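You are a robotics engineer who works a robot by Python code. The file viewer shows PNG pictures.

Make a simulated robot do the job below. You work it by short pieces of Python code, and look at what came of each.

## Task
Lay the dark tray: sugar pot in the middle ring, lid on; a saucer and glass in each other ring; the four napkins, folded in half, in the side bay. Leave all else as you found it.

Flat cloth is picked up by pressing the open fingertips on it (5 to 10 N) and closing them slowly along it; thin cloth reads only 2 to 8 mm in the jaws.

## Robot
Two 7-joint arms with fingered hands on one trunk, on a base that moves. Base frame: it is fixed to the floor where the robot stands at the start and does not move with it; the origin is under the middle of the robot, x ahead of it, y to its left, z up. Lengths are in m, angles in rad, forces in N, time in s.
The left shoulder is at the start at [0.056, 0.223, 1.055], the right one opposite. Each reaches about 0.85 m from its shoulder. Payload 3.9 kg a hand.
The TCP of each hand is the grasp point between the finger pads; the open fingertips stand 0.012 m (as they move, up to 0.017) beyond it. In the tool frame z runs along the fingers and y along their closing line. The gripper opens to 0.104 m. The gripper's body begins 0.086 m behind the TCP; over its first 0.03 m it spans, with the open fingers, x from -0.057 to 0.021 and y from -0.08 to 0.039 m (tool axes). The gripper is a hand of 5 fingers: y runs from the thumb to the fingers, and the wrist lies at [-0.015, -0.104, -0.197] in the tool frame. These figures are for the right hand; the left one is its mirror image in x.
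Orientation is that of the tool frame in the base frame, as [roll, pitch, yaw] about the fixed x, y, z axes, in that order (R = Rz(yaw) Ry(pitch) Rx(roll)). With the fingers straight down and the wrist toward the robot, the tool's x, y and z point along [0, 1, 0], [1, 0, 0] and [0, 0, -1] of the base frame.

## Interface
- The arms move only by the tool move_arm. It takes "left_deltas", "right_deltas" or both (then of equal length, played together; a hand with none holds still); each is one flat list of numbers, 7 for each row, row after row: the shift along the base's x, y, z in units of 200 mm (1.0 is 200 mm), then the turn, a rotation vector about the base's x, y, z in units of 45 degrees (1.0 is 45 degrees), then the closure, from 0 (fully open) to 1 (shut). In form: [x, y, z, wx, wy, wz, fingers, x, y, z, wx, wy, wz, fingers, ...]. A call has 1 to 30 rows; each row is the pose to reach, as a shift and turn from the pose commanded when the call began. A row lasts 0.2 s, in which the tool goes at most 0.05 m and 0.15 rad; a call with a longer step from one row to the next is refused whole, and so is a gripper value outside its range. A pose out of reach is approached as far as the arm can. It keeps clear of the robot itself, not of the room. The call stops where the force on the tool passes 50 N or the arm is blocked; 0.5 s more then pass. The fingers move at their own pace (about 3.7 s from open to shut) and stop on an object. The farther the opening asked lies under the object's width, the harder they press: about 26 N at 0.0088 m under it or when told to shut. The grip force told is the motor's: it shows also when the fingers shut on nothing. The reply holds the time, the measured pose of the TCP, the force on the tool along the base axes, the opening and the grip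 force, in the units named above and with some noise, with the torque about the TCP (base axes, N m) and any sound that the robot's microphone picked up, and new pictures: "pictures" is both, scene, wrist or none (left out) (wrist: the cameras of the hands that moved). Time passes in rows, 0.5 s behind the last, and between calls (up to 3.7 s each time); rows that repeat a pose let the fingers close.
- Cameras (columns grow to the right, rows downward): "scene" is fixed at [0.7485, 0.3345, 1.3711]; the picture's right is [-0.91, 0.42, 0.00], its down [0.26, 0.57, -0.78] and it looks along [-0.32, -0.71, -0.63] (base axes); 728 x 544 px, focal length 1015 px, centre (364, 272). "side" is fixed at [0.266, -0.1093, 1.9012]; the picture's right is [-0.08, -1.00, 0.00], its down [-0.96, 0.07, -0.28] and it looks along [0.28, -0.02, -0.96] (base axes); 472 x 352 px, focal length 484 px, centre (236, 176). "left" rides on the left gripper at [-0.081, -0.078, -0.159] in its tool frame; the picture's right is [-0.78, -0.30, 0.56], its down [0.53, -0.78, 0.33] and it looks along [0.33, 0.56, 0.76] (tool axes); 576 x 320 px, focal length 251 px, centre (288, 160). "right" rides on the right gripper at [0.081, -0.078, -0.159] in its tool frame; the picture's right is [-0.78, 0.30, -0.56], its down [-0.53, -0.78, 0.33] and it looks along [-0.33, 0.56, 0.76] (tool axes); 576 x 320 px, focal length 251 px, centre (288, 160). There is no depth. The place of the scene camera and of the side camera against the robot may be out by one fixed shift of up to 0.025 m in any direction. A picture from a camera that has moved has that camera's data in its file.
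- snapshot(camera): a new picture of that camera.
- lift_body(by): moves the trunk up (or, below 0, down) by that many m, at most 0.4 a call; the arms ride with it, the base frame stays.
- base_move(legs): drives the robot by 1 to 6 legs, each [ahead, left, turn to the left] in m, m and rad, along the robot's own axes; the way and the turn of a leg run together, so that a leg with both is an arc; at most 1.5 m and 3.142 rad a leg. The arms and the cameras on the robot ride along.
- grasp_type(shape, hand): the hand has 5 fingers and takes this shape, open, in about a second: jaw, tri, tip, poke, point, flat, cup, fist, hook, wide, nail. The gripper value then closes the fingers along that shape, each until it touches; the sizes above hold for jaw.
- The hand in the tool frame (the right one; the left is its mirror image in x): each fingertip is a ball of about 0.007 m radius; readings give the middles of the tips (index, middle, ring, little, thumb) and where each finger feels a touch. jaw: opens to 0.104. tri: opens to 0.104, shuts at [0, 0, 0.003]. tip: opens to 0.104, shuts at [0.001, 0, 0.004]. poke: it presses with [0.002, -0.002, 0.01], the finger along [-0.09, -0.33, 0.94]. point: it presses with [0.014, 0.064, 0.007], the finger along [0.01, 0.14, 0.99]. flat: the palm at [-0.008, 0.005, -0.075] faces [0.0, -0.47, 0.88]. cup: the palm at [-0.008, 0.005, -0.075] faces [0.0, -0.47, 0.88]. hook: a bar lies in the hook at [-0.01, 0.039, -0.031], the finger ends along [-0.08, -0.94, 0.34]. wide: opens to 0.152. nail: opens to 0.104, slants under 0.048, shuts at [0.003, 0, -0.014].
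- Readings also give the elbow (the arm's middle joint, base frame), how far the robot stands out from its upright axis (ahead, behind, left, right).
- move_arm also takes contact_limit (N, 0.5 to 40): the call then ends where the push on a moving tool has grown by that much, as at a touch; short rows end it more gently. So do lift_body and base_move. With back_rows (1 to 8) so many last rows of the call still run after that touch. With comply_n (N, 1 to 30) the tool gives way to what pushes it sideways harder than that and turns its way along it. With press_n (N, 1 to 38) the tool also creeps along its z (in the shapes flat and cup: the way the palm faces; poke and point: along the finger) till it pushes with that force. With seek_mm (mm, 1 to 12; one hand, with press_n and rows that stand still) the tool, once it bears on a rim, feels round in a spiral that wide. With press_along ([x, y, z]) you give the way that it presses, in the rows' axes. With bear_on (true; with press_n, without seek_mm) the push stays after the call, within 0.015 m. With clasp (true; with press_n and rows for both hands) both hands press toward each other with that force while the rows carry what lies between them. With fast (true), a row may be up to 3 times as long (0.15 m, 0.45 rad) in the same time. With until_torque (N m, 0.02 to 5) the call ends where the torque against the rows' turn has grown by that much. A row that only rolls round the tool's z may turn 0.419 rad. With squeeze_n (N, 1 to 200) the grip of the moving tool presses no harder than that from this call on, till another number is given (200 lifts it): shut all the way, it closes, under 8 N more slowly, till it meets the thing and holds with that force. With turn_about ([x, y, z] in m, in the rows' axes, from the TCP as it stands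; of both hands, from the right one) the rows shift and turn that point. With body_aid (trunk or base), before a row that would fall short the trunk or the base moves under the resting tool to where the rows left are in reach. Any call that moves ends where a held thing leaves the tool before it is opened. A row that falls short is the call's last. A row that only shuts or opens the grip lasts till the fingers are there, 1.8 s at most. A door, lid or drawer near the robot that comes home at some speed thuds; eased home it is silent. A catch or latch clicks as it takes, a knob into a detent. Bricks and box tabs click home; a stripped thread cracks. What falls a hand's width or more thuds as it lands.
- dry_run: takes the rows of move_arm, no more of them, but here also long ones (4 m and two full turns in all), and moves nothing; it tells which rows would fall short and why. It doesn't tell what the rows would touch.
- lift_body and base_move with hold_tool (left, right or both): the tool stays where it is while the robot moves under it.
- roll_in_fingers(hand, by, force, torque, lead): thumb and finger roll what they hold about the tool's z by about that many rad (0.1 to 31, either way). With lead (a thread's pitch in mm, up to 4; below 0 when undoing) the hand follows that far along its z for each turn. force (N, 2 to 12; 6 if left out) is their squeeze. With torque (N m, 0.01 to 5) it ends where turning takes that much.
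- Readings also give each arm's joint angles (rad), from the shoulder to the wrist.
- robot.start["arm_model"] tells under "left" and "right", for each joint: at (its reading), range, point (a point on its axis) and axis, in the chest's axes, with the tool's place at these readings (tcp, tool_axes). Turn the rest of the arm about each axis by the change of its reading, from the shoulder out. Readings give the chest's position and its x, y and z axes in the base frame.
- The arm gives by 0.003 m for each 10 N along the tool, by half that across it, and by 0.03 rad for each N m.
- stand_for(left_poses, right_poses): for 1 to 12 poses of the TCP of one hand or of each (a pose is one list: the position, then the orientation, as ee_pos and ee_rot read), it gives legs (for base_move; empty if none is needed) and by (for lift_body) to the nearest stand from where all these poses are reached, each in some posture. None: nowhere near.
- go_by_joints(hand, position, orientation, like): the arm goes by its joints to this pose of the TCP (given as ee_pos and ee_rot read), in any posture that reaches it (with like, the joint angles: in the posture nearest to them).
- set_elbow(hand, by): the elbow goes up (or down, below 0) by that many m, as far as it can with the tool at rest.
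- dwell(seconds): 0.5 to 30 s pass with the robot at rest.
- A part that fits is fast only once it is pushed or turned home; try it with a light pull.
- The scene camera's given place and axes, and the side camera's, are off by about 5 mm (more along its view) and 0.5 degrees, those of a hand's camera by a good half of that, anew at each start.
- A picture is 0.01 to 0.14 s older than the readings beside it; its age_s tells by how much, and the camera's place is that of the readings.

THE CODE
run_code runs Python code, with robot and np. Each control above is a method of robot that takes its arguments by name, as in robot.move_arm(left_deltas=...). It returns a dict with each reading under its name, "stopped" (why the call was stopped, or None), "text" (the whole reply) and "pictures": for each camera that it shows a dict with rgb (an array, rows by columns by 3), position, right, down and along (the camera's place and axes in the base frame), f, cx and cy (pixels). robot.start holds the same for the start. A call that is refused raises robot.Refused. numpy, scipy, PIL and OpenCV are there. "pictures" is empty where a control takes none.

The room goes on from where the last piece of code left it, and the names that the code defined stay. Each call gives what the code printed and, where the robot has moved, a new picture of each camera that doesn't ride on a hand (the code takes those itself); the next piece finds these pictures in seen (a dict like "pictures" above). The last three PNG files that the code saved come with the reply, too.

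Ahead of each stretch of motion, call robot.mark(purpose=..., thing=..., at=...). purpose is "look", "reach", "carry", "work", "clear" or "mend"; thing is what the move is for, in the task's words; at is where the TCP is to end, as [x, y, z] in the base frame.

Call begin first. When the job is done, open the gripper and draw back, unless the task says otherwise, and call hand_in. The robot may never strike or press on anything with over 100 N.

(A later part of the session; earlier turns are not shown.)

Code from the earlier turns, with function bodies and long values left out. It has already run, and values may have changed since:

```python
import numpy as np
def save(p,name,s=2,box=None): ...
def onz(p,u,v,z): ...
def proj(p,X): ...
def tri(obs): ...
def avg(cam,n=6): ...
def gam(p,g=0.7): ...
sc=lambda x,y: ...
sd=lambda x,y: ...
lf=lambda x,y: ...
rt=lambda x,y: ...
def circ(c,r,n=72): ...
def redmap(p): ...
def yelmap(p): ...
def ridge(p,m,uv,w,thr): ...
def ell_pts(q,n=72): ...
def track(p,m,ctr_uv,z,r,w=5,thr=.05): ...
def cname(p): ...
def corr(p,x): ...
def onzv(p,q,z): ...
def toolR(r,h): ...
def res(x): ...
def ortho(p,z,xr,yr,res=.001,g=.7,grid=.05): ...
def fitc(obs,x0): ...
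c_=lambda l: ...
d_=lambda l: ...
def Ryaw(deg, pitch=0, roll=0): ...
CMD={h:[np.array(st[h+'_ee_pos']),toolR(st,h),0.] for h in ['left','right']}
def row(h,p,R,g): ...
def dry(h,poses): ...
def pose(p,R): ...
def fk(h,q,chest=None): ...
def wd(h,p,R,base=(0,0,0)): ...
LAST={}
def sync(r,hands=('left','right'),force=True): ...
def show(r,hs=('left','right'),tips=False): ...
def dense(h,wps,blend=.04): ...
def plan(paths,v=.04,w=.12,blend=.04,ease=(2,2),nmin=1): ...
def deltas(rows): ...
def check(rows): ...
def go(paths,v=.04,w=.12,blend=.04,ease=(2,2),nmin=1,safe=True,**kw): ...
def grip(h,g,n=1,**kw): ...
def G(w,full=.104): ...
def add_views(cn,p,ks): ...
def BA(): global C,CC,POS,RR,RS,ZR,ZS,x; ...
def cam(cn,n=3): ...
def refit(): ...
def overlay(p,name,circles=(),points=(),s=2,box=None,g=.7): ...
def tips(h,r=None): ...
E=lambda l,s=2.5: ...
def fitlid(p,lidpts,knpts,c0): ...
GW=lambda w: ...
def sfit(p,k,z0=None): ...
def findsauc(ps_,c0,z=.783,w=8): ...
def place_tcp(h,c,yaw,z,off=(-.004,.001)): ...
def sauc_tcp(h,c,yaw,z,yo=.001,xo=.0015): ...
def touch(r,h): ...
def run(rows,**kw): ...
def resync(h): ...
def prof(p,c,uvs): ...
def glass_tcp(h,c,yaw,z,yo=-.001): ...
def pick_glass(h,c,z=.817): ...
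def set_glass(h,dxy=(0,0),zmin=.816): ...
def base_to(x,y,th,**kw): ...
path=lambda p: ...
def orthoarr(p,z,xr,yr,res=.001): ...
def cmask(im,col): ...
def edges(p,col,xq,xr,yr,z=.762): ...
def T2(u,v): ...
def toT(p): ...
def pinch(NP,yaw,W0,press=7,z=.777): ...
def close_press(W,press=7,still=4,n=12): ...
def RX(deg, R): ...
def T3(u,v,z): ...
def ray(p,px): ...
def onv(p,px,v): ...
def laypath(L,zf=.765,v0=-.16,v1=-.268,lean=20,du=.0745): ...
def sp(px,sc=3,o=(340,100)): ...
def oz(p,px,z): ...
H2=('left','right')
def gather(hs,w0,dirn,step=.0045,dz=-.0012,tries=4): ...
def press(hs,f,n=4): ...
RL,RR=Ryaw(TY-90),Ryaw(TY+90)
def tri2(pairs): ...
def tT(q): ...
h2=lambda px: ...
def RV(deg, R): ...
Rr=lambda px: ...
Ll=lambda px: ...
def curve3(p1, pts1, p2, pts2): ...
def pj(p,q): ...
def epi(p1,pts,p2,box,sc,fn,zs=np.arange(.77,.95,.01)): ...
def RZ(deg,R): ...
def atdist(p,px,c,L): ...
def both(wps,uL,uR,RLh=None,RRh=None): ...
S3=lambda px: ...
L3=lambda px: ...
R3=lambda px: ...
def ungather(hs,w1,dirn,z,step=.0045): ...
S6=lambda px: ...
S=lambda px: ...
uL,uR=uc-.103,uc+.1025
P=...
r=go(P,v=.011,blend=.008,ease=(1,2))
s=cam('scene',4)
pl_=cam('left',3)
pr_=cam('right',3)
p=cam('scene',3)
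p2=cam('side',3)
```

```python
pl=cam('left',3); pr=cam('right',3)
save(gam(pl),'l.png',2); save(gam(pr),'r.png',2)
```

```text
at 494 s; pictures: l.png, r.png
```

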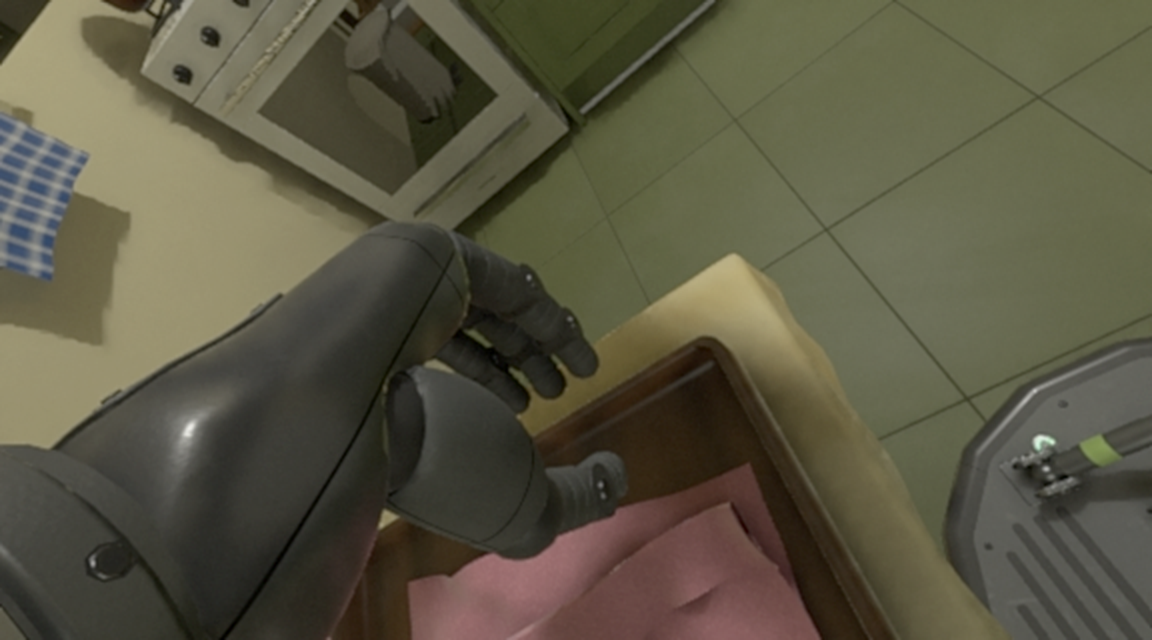

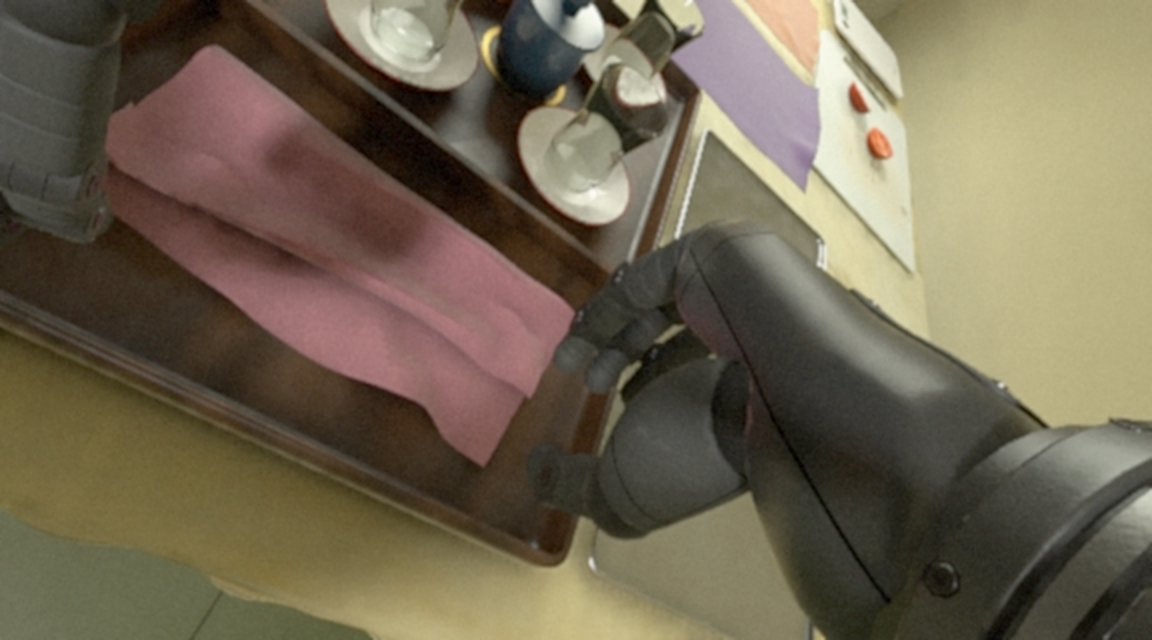

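```python
print(LAST['r']['text'])
im=ortho(p,.772,(.12,.46),(-.34,-.10),.0004); im.save('o.png')
```

```text
t: 494.1
left_ee_pos: [0.2027, -0.275, 0.86]
left_ee_rot: [-3.136, -0.002, 0.08]
left_ft_force: [-0.5, -0.2, -0.8]
left_torque: [-0.03, -0.07, 0.03]
left_grip_width: 0.0308
left_gripper_force: 0.1
left_shape: jaw
left_fingertips: [[-0.0063, 0.0223, 0.004], [0.0101, 0.0225, 0.0037], [0.0274, 0.0226, 0.0009], [0.0433, 0.0234, -0.0128], [-0.0003, -0.022, 0.0029]]
left_joint angles: [1.67, -0.054, -1.51, 1.808, 1.321, -1.035, 0.34]
left_elbow: [0.25, 0.13, 1.037]
right_ee_pos: [0.3946, -0.2594, 0.87]
right_ee_rot: [3.138, 0.003, -3.065]
right_ft_force: [-0.2, 0.1, -0.2]
right_torque: [0.0, -0.03, 0.0]
right_grip_width: 0.0293
right_gripper_force: 0.2
right_shape: jaw
right_fingertips: [[0.0052, 0.0223, 0.004], [-0.0115, 0.0221, 0.0046], [-0.0283, 0.022, -0.0004], [-0.0427, 0.0237, -0.0114], [0.0006, -0.0225, 0.0028]]
right_joint angles: [1.695, 0.981, -1.477, 1.63, 2.082, -1.25, -0.993]
right_elbow: [0.176, -0.546, 1.05]
left joints allow a turn about the tool's z of: [1.396, -1.396]
right joints allow a turn about the tool's z of: [3.84, -2.269]
trunk travel left (down, up): [-0.18, 0.212]
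robot x, y, heading: [-0.1173, -0.0846, 0.076]
stands out: [0.56, 0.42, 0.28, 0.56]
chest position: [-0.0969, -0.0843, 1.0613]
chest axes: [[0.9838, 0.0767, -0.1622], [-0.0774, 0.997, 0.002], [0.1618, 0.0106, 0.9868]]
at 494 s; pictures: o.png
```

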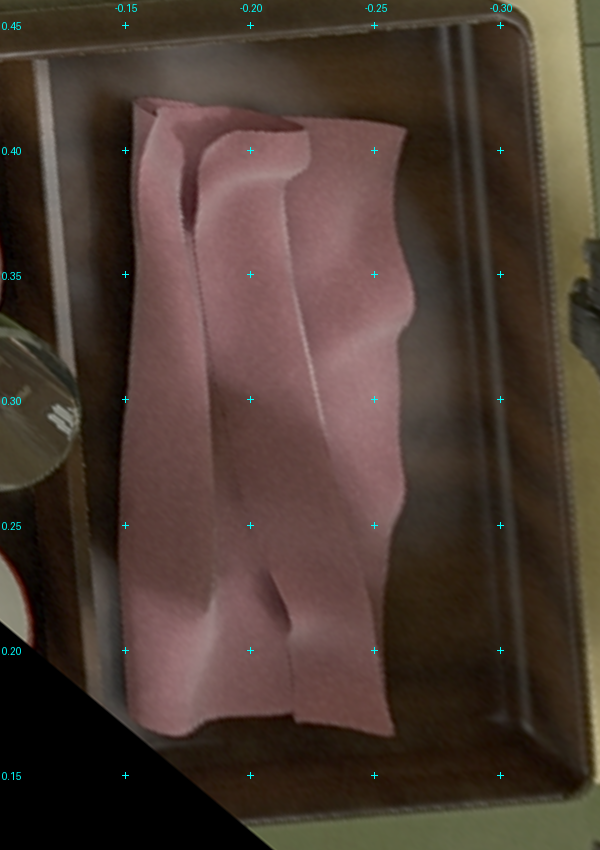

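```python
def tipspose(h,u,vp,zp,vm,zm):
    """+v digit centre at (vp,zp), -v digit centre at (vm,zm) -> (pos,R,g)"""
    R0=RL if h=='left' else RR
    zt,zf=.0028,.0042
    zP,zM=(zt,zf) if h=='left' else (zf,zt)     # lengths along tool z of the +v and -v digit
    d=np.array([vp-vm,zp-zm]); L=np.linalg.norm(d)
    sep=np.sqrt(L**2-(zP-zM)**2)
    a=np.arctan2(d[1],d[0])-np.arctan2(-(zP-zM),sep)
    Rm=np.array([[np.cos(a),-np.sin(a)],[np.sin(a),np.cos(a)]])
    c=np.array([vp,zp])-Rm@np.array([sep/2,-zP])
    return (T3(u,c[0],c[1]),RX(np.degrees(a),R0),G(sep-.0145))
resync('left'); resync('right')
uF={'left':-.085,'right':.062}; vP={'left':-.190,'right':-.191}; vM={'left':-.233,'right':-.219}
P={}
for h in H2:
    q=tipspose(h,uF[h],vP[h],.7745+.002,vM[h],.777+.002)
    print(h,tT(q[0]),q[1][:,2].round(3),q[2])
    P[h]=[(q[0]+[0,0,.035],q[1],q[2]),q]
robot.mark(purpose='mend',thing='pink napkin',at=[float(x) for x in P['right'][-1][0]])
r=go(P,v=.03,ease=(1,3),blend=.02); show(r,tips=True)
r=press(H2,4); show(r,tips=True); print([r[h+'_torque'] for h in H2])
p=cam('scene',3); save(gam(p),'a.png',3,(340,100,728,450))
```

```text
left [-0.085  -0.2112  0.7812] [ 0.007 -0.09  -0.996] 0.7254821651948848
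right [ 0.062  -0.2049  0.7812] [ 0.003 -0.039 -0.999] 0.8694567054691932
t 496.1 stopped None
  left [0.217, -0.1941, 0.7812] yaw -85.2 z [ 0.008 -0.09  -0.996] F [-0.4, 0.0, -0.9] w 0.0304 gf 0.1 elbow [0.229, 0.232, 0.976]
   tips [[-0.0055, 0.0218, 0.0041], [0.0111, 0.0208, 0.0041], [0.027, 0.0226, 0.0001], [0.0433, 0.0234, -0.0128], [-0.0003, -0.022, 0.0029]]
  right [0.3631, -0.1764, 0.7814] yaw 94.5 z [ 0.004 -0.045 -0.999] F [-0.1, 0.1, -0.3] w 0.0125 gf 0.0 elbow [0.206, -0.513, 1.02]
   tips [[0.0063, 0.0146, 0.0029], [-0.0114, 0.0145, 0.0039], [-0.0277, 0.0149, -0.0004], [-0.043, 0.0162, -0.0111], [0.0004, -0.0142, 0.0028]]
  > left joints allow a turn about the tool's z of: [3.142, -2.618]
  > right joints allow a turn about the tool's z of: [1.92, -2.618]
press None [([0.2173, -0.1947, 0.7782], [-0.7, 0.4, 2.9]), ([0.3632, -0.1761, 0.7789], [-0.4, 0.2, 4.3])]
t 497.8 stopped None
  left [0.2173, -0.1947, 0.7782] yaw -85.2 z [ 0.008 -0.09  -0.996] F [-0.7, 0.4, 2.9] w 0.0255 gf 2.1 elbow [0.228, 0.231, 0.974]
   tips [[-0.0054, 0.0182, 0.0025], [0.0116, 0.0192, 0.0031], [0.0263, 0.0164, 0.0011], [0.043, 0.0172, -0.0123], [-0.0014, -0.0145, 0.0007]]
  right [0.3632, -0.1761, 0.7789] yaw 94.5 z [ 0.005 -0.04  -0.999] F [-0.4, 0.2, 4.3] w 0.0137 gf 0.0 elbow [0.206, -0.513, 1.018]
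   tips [[0.0056, 0.0128, 0.0037], [-0.0119, 0.0128, 0.0037], [-0.0277, 0.0149, -0.0004], [-0.043, 0.0175, -0.0114], [0.0003, -0.015, 0.0036]]
  > left_mean force: [-0.45, 0.56, 2.31]
  > right_mean force: [-0.26, 0.37, 2.88]
  > left joints allow a turn about the tool's z of: [3.142, -2.618]
  > right joints allow a turn about the tool's z of: [1.92, -2.618]
[[0.04, -0.06, 0.04], [0.1, 0.06, 0.02]]
at 498 s; pictures: scene, side, a.png
```

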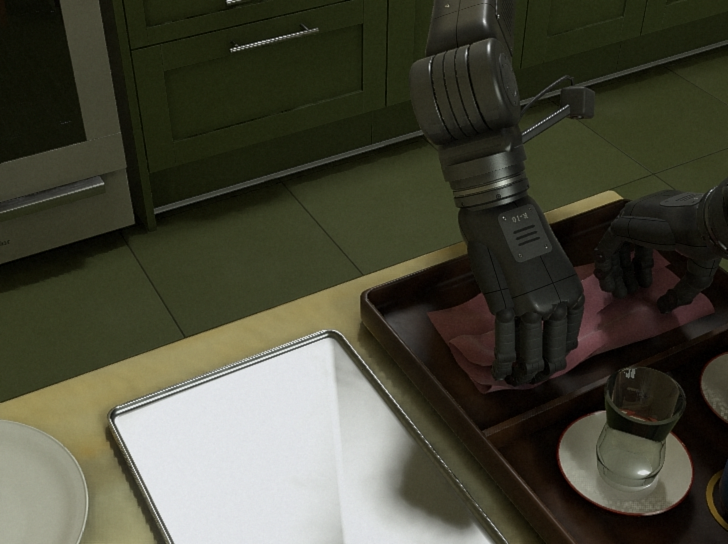

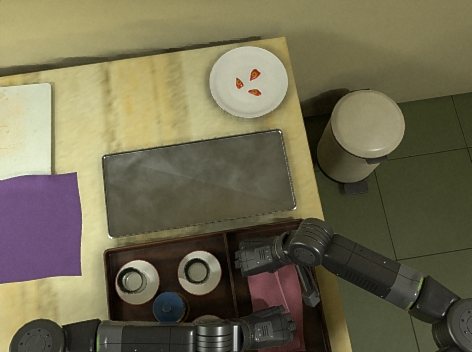

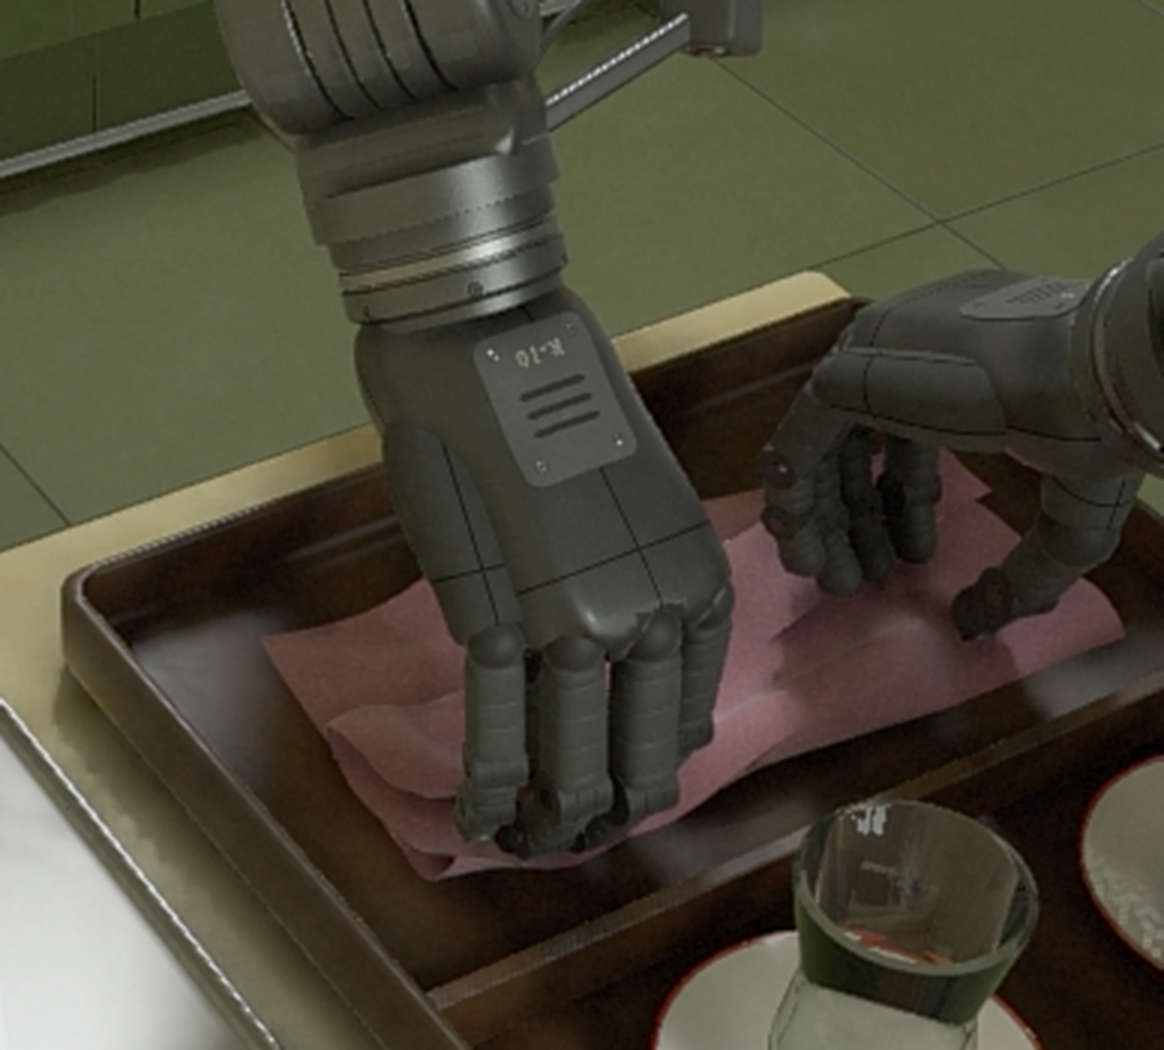

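```python
zP={'left':.7737,'right':.7742}
def sweep(d0,d1,n,dzm):
    rows={}
    for h in H2:
        rows[h]=[tipspose(h,uF[h],vP[h],zP[h],vM[h]-(d0[h]+(d1[h]-d0[h])*(i+1)/n),zP[h]+dzm[h][min(i,len(dzm[h])-1)]) for i in range(n)]
    return rows
rows=sweep({'left':0,'right':0},{'left':.024,'right':.030},7,{'left':[.002,.0015],'right':[.0012,.0005]})
r=run(rows); show(r,tips=True); print([r[h+'_torque'] for h in H2])
p=cam('scene',3); save(gam(p),'a.png',3,(340,100,728,450))
pl=cam('left',2); pr=cam('right',2)
save(gam(pl),'l.png',2); save(gam(pr),'r.png',2)
```

```text
t 499.9 stopped None
  left [0.218, -0.2066, 0.7792] yaw -85.4 z [ 0.001 -0.042 -0.999] F [0.5, -1.3, 2.9] w 0.0578 gf 13.7 elbow [0.235, 0.211, 0.98]
   tips [[-0.0064, 0.0353, 0.0043], [0.0111, 0.0349, 0.0041], [0.0273, 0.0346, 0.001], [0.043, 0.0345, -0.0123], [0.001, -0.0396, 0.0033]]
  right [0.3639, -0.1911, 0.7788] yaw 94.5 z [-0.003  0.012 -1.   ] F [-1.0, 2.3, 5.1] w 0.0464 gf 0.1 elbow [0.193, -0.5259, 1.012]
   tips [[0.0063, 0.0293, 0.0046], [-0.011, 0.0281, 0.0036], [-0.0275, 0.0296, 0.0006], [-0.0433, 0.0309, -0.0129], [0.0015, -0.0344, 0.003]]
  > left joints allow a turn about the tool's z of: [2.443, -2.443]
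  > right joints allow a turn about the tool's z of: [1.92, -2.443]
[[0.07, -0.06, 0.01], [-0.2, 0.01, -0.02]]
at 501 s; pictures: scene, side, a.png, l.png, r.png
```

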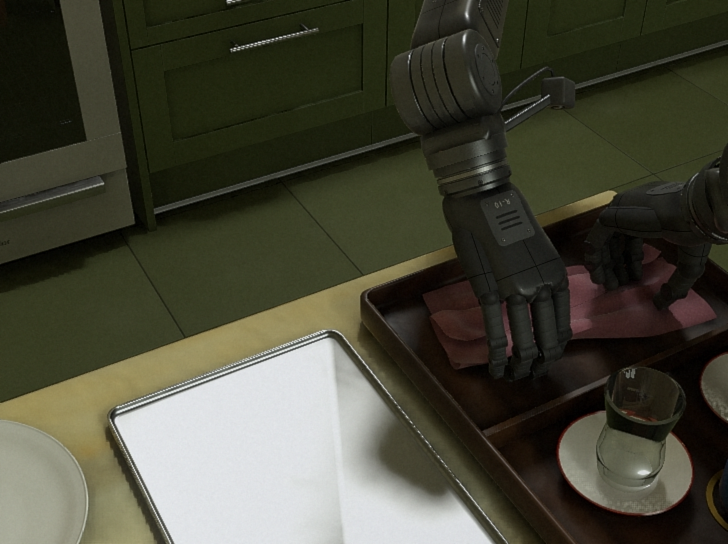

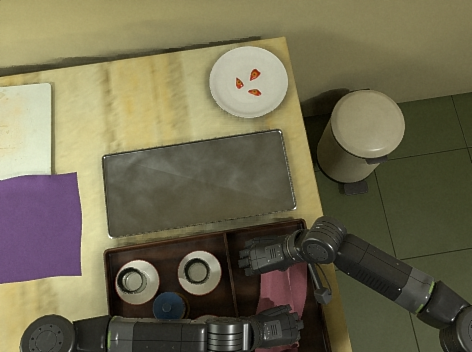

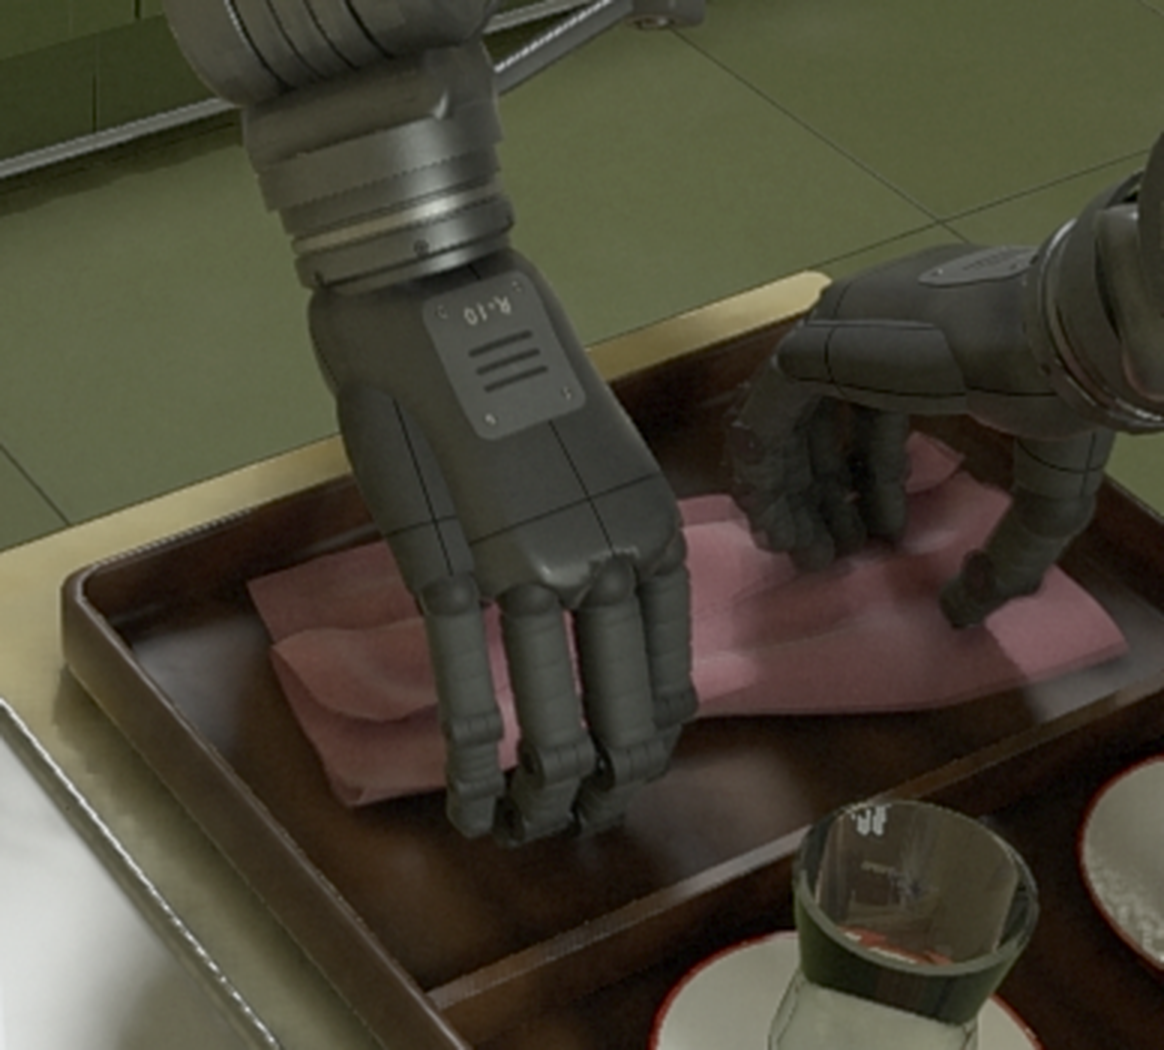

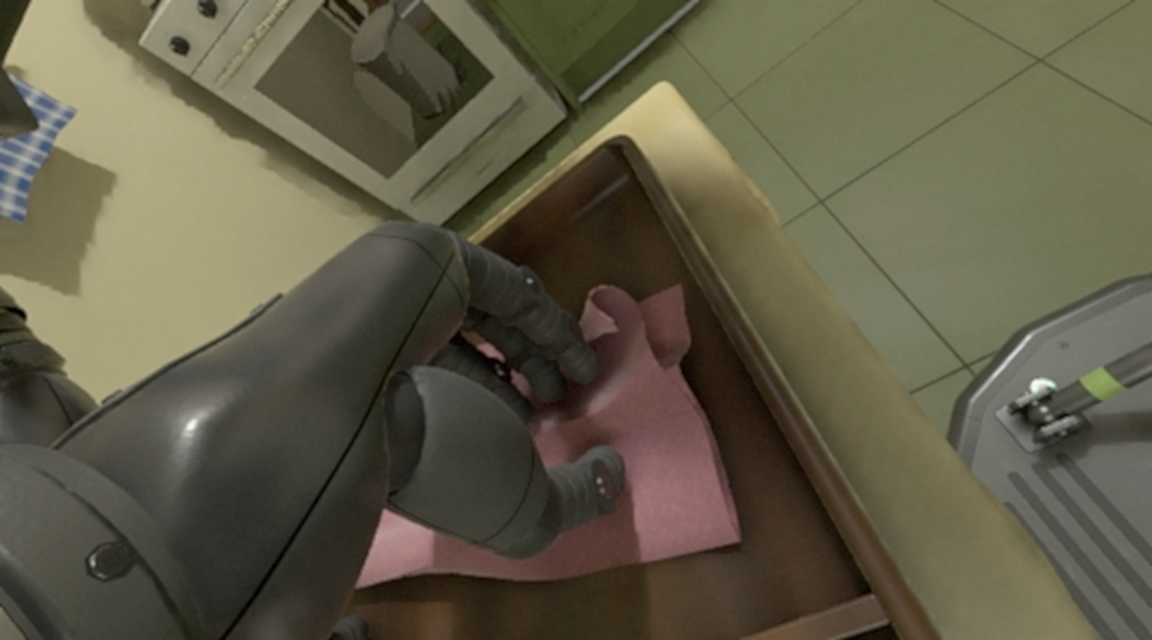

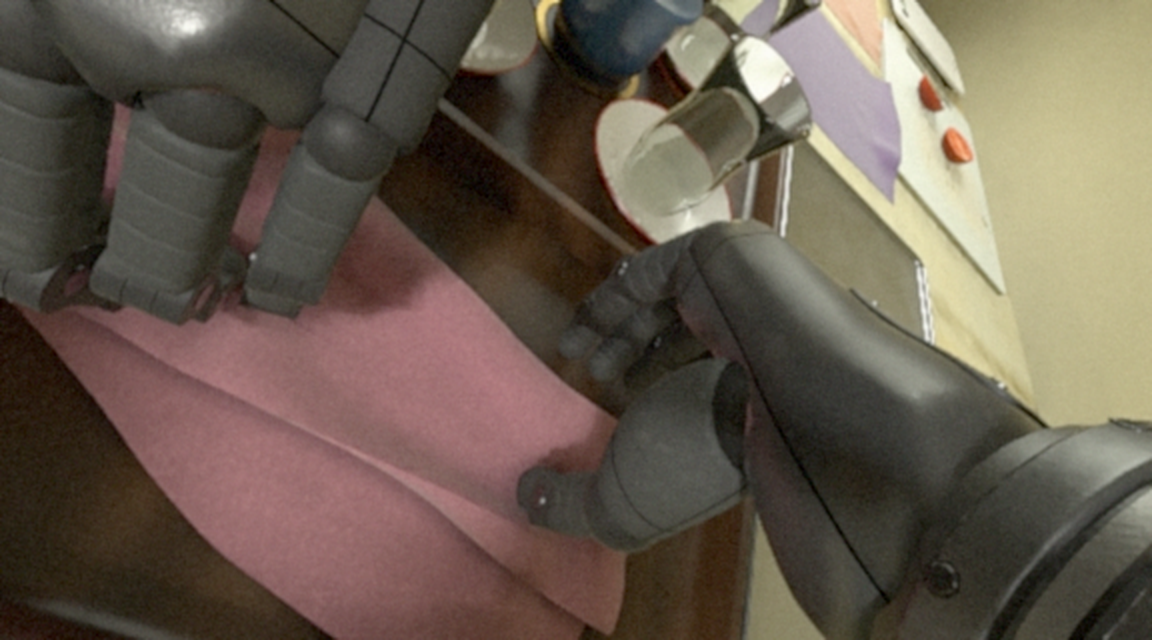

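```python
pl=cam('left',4); save(gam(pl),'l.png',5,(220,110,400,300))
p=cam('scene',4); save(gam(p,.55),'a.png',7,(590,200,728,350))
for nm,px in dict(curl=(300,144),D=(341.5,143),bump=(338,182),fold=(370,270),e1=(326,175)).items():
    print(nm,[tT(oz(pl,px,z)).round(3) for z in (.768,.778,.79)])
```

```text
curl [array([-0.108, -0.278,  0.768]), array([-0.111, -0.27 ,  0.778]), array([-0.115, -0.26 ,  0.79 ])]
D [array([-0.14 , -0.255,  0.768]), array([-0.141, -0.248,  0.778]), array([-0.143, -0.24 ,  0.79 ])]
bump [array([-0.124, -0.228,  0.768]), array([-0.126, -0.223,  0.778]), array([-0.129, -0.216,  0.79 ])]
fold [array([-0.118, -0.167,  0.768]), array([-0.121, -0.165,  0.778]), array([-0.125, -0.164,  0.79 ])]
e1 [array([-0.118, -0.238,  0.768]), array([-0.121, -0.232,  0.778]), array([-0.124, -0.225,  0.79 ])]
at 501 s; pictures: l.png, a.png
```

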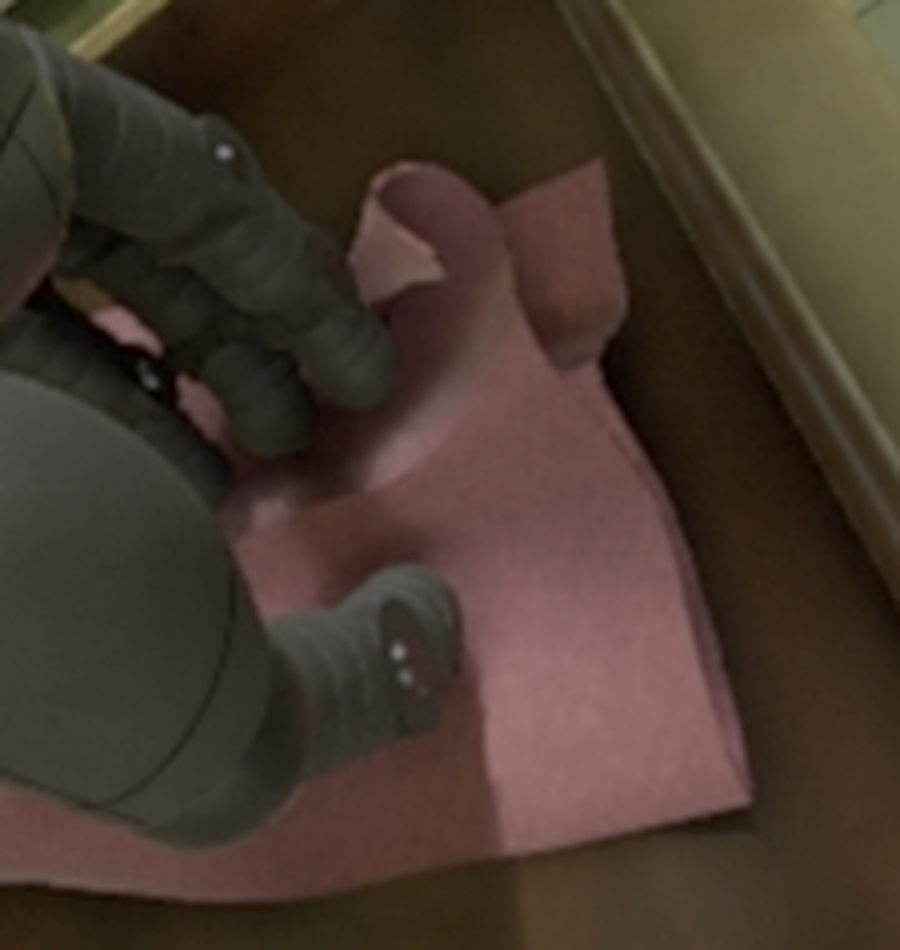

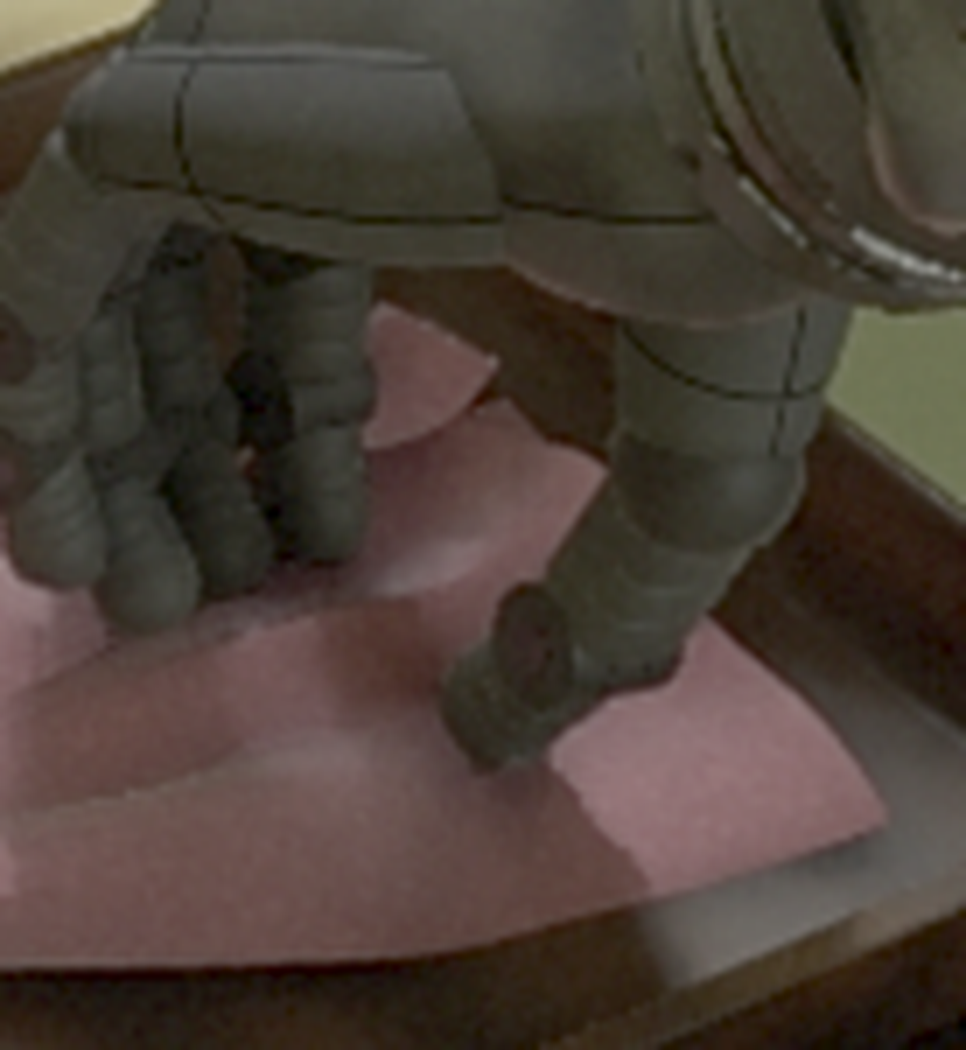

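```python
pr=cam('right',4); save(gam(pr),'r.png',4,(120,90,360,320))
save(gam(p,.55),'a.png',6,(410,250,610,390))
for px in [(190,100),(230,138),(270,185),(305,208)]: print('fold R',tT(oz(pr,px,.771)).round(3))
print('thumb',tT(oz(pr,(267,245),.776)).round(3))
for px in [(130,200),(190,233),(230,268),(270,297),(305,316),(313,280)]: print('crease R',tT(oz(pr,px,.774)).round(3))
for px in [(457,368),(470,366),(485,364),(572,338),(600,338),(650,335),(715,316),(423,293),(432,317),(445,336),(465,339),(480,335)]: print('scene',px,tT(oz(p,px,.768)).round(3),tT(oz(p,px,.778)).round(3))
```

```text
fold R [-0.038 -0.184  0.771]
fold R [ 0.    -0.192  0.771]
fold R [ 0.046 -0.209  0.771]
fold R [ 0.083 -0.21   0.771]
thumb [ 0.059 -0.253  0.776]
crease R [-0.03  -0.265  0.774]
crease R [ 0.008 -0.267  0.774]
crease R [ 0.04  -0.276  0.774]
crease R [ 0.074 -0.282  0.774]
crease R [ 0.106 -0.284  0.774]
crease R [ 0.106 -0.26   0.774]
scene (457, 368) [ 0.116 -0.225  0.768] [ 0.122 -0.217  0.778]
scene (470, 366) [ 0.105 -0.222  0.768] [ 0.112 -0.214  0.778]
scene (485, 364) [ 0.093 -0.218  0.768] [ 0.099 -0.21   0.778]
scene (572, 338) [ 0.008 -0.209  0.768] [ 0.016 -0.201  0.778]
scene (600, 338) [-0.013 -0.197  0.768] [-0.005 -0.189  0.778]
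scene (650, 335) [-0.054 -0.179  0.768] [-0.045 -0.172  0.778]
scene (715, 316) [-0.122 -0.171  0.768] [-0.112 -0.163  0.778]
scene (423, 293) [ 0.09  -0.323  0.768] [ 0.097 -0.313  0.778]
scene (432, 317) [ 0.1   -0.29   0.768] [ 0.107 -0.281  0.778]
scene (445, 336) [ 0.104 -0.264  0.768] [ 0.11  -0.255  0.778]
scene (465, 339) [ 0.09  -0.252  0.768] [ 0.097 -0.243  0.778]
scene (480, 335) [ 0.076 -0.25   0.768] [ 0.083 -0.241  0.778]
at 501 s; pictures: r.png, a.png
```

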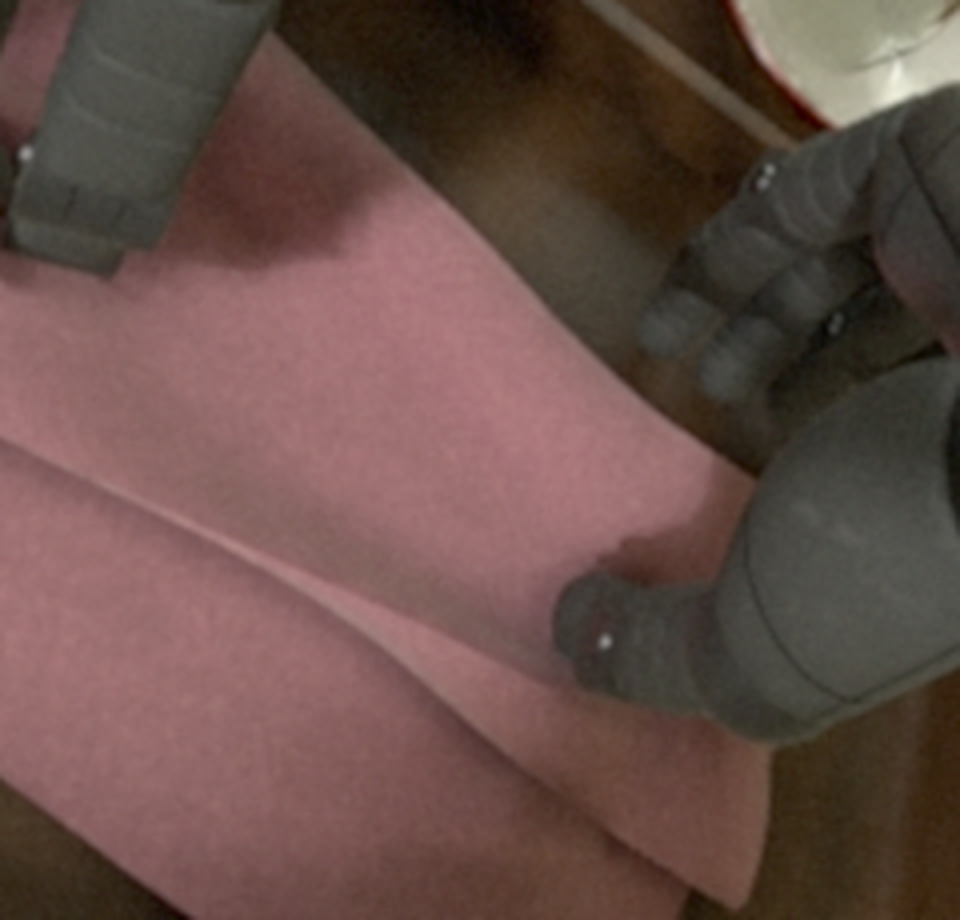

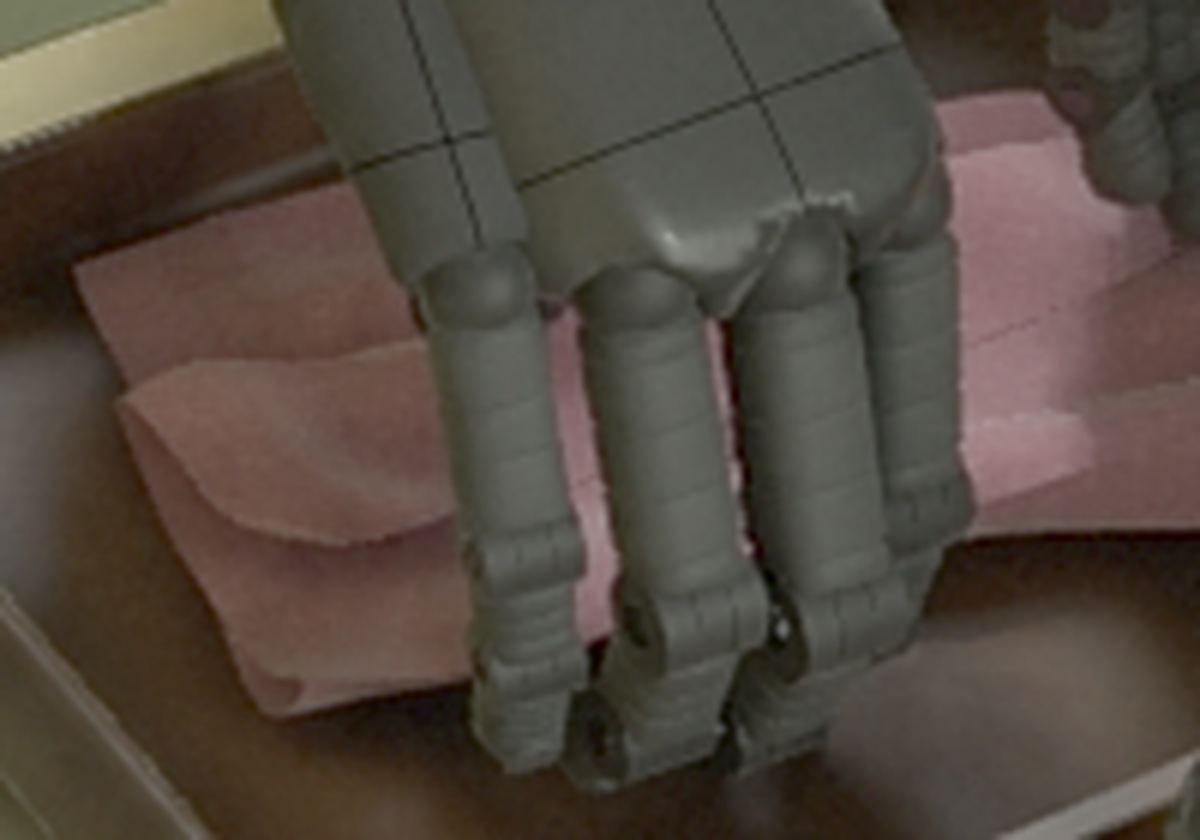

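```python
h='right'
robot.mark(purpose='mend',thing='pink napkin',at=[float(x) for x in T3(.062,-.21,.778)])
q1=tipspose(h,.062,-.193,.787,-.253,.785)
q2=tipspose(h,.062,-.227,.787,-.255,.787)
q3=tipspose(h,.062,-.227,.7755,-.255,.7775)
r=go({h:[q1,q2,q3]},v=.02,ease=(1,2),blend=.006)
r=press([h],8); show(r,[h],tips=True); print(r[h+'_torque'])
p=cam('scene',2); save(gam(p,.55),'a.png',3,(340,100,728,450))
pr=cam('right',2); save(gam(pr),'r.png',4,(120,90,360,320))
```

```text
press None [([0.3661, -0.2128, 0.7786], [-0.7, -0.5, 7.7])]
t 504.6 stopped None
  right [0.3661, -0.2128, 0.7786] yaw 94.6 z [ 0.002 -0.021 -1.   ] F [-0.7, -0.5, 7.7] w 0.0137 gf 0.0 elbow [0.186, -0.534, 1.014]
   tips [[0.0066, 0.0123, 0.0049], [-0.0107, 0.0125, 0.0048], [-0.0274, 0.0142, 0.0003], [-0.0434, 0.0167, -0.0122], [-0.0001, -0.0144, 0.0028]]
  > left_mean force: [-0.18, -0.86, 1.74]
  > right_mean force: [-0.01, -0.49, 6.87]
  > right joints allow a turn about the tool's z of: [2.094, -2.443]
[0.0, 0.05, 0.02]
at 505 s; pictures: scene, side, a.png, r.png
```

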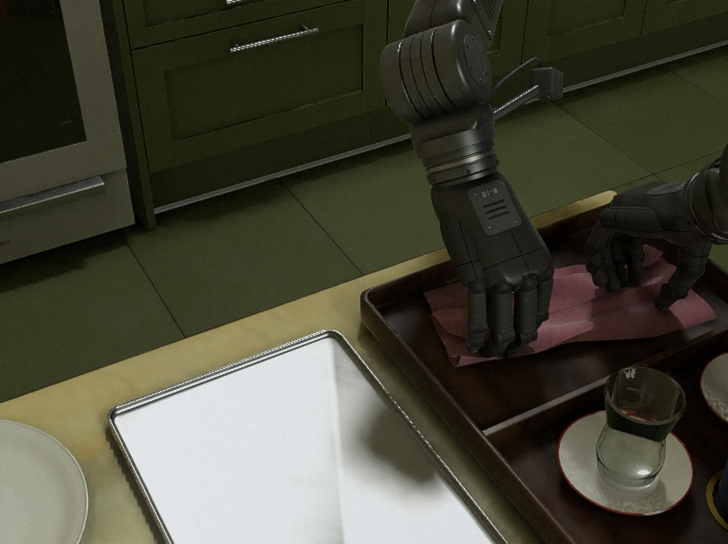

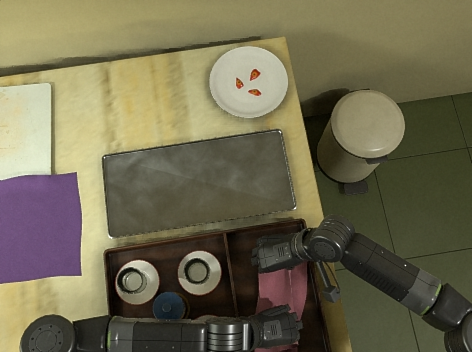

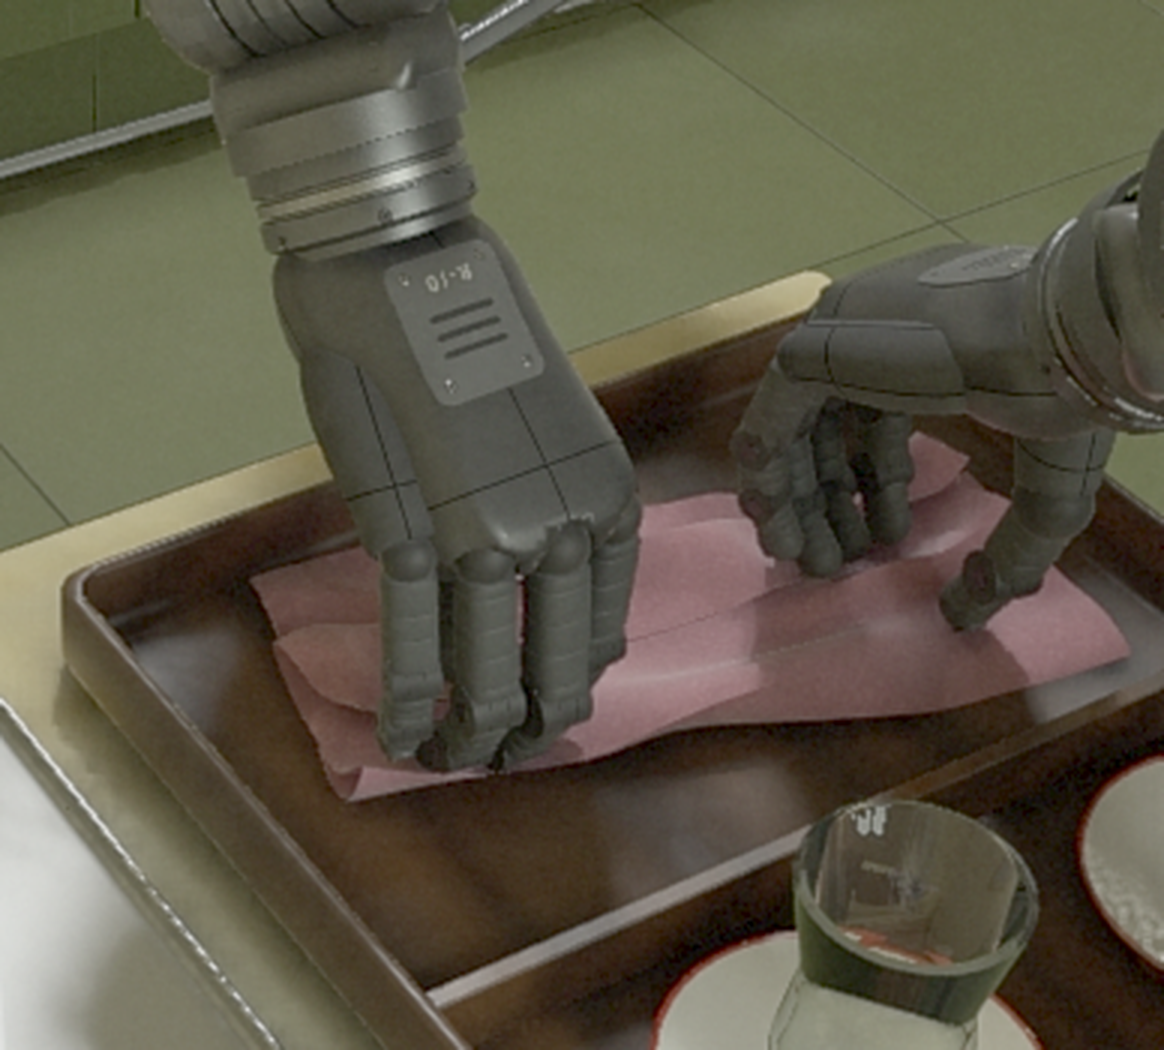

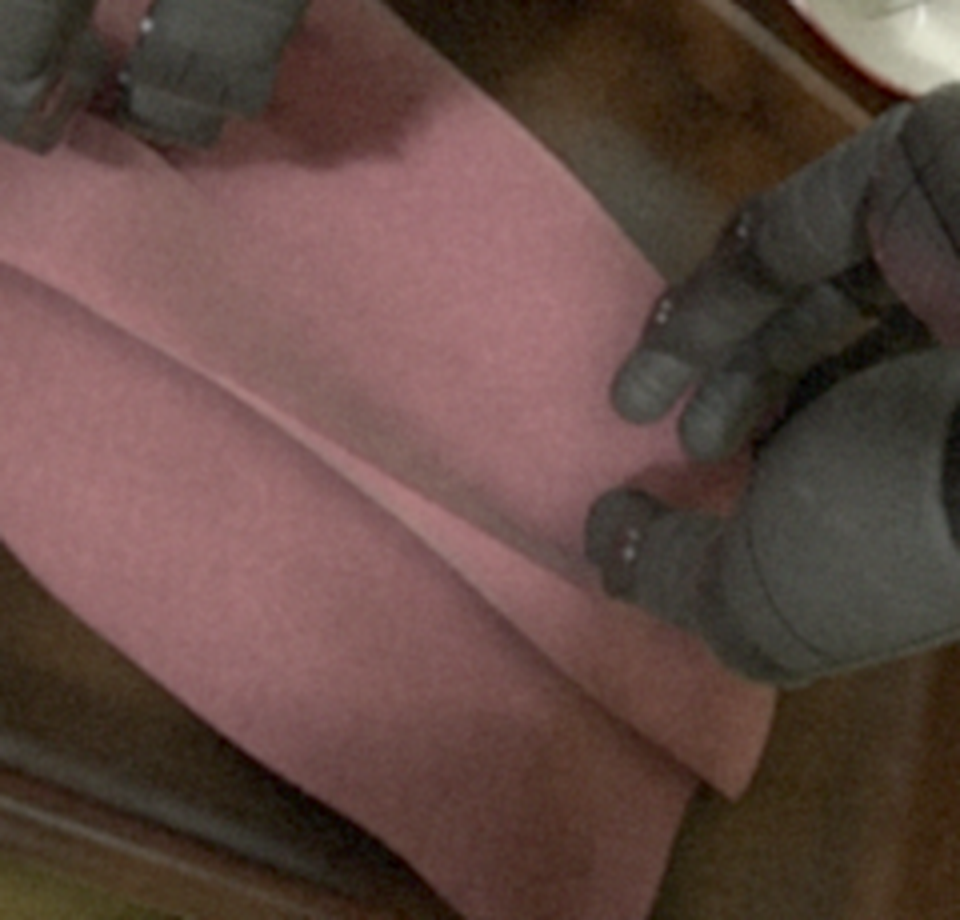

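```python
h='right'
z0=.7786-.0045-.0003
rows={h:[tipspose(h,.062,-.227+.036*f,z0,-.255+.028*f,z0+.002+.001*min(1,2*f)) for f in np.linspace(0,1,7)[1:]]}
print(tT(rows[h][0][0]),tT(CMD[h][0]))
r=run(rows); show(r,[h],tips=True); print(r[h+'_torque'])
p=cam('scene',2); save(gam(p,.55),'a.png',3,(340,100,728,450))
pr=cam('right',2); save(gam(pr),'r.png',4,(120,90,360,320))
pl=cam('left',2); save(gam(pl),'l.png',5,(220,110,400,300))
```

```text
[ 0.062  -0.2356  0.7785] [ 0.062  -0.2413  0.7786]
t 506.3 stopped None
  right [0.3642, -0.1817, 0.7784] yaw 94.5 z [ 0.006 -0.05  -0.999] F [-0.1, -1.6, 6.4] w 0.0213 gf 0.1 elbow [0.204, -0.514, 1.013]
   tips [[0.0056, 0.0135, 0.0032], [-0.0108, 0.0174, 0.0036], [-0.0276, 0.0176, 0.0011], [-0.0416, 0.0201, -0.0119], [-0.0001, -0.0188, 0.0021]]
  > right joints allow a turn about the tool's z of: [1.571, -2.618]
[0.11, 0.03, 0.01]
at 506 s; pictures: scene, side, a.png, r.png, l.png
```

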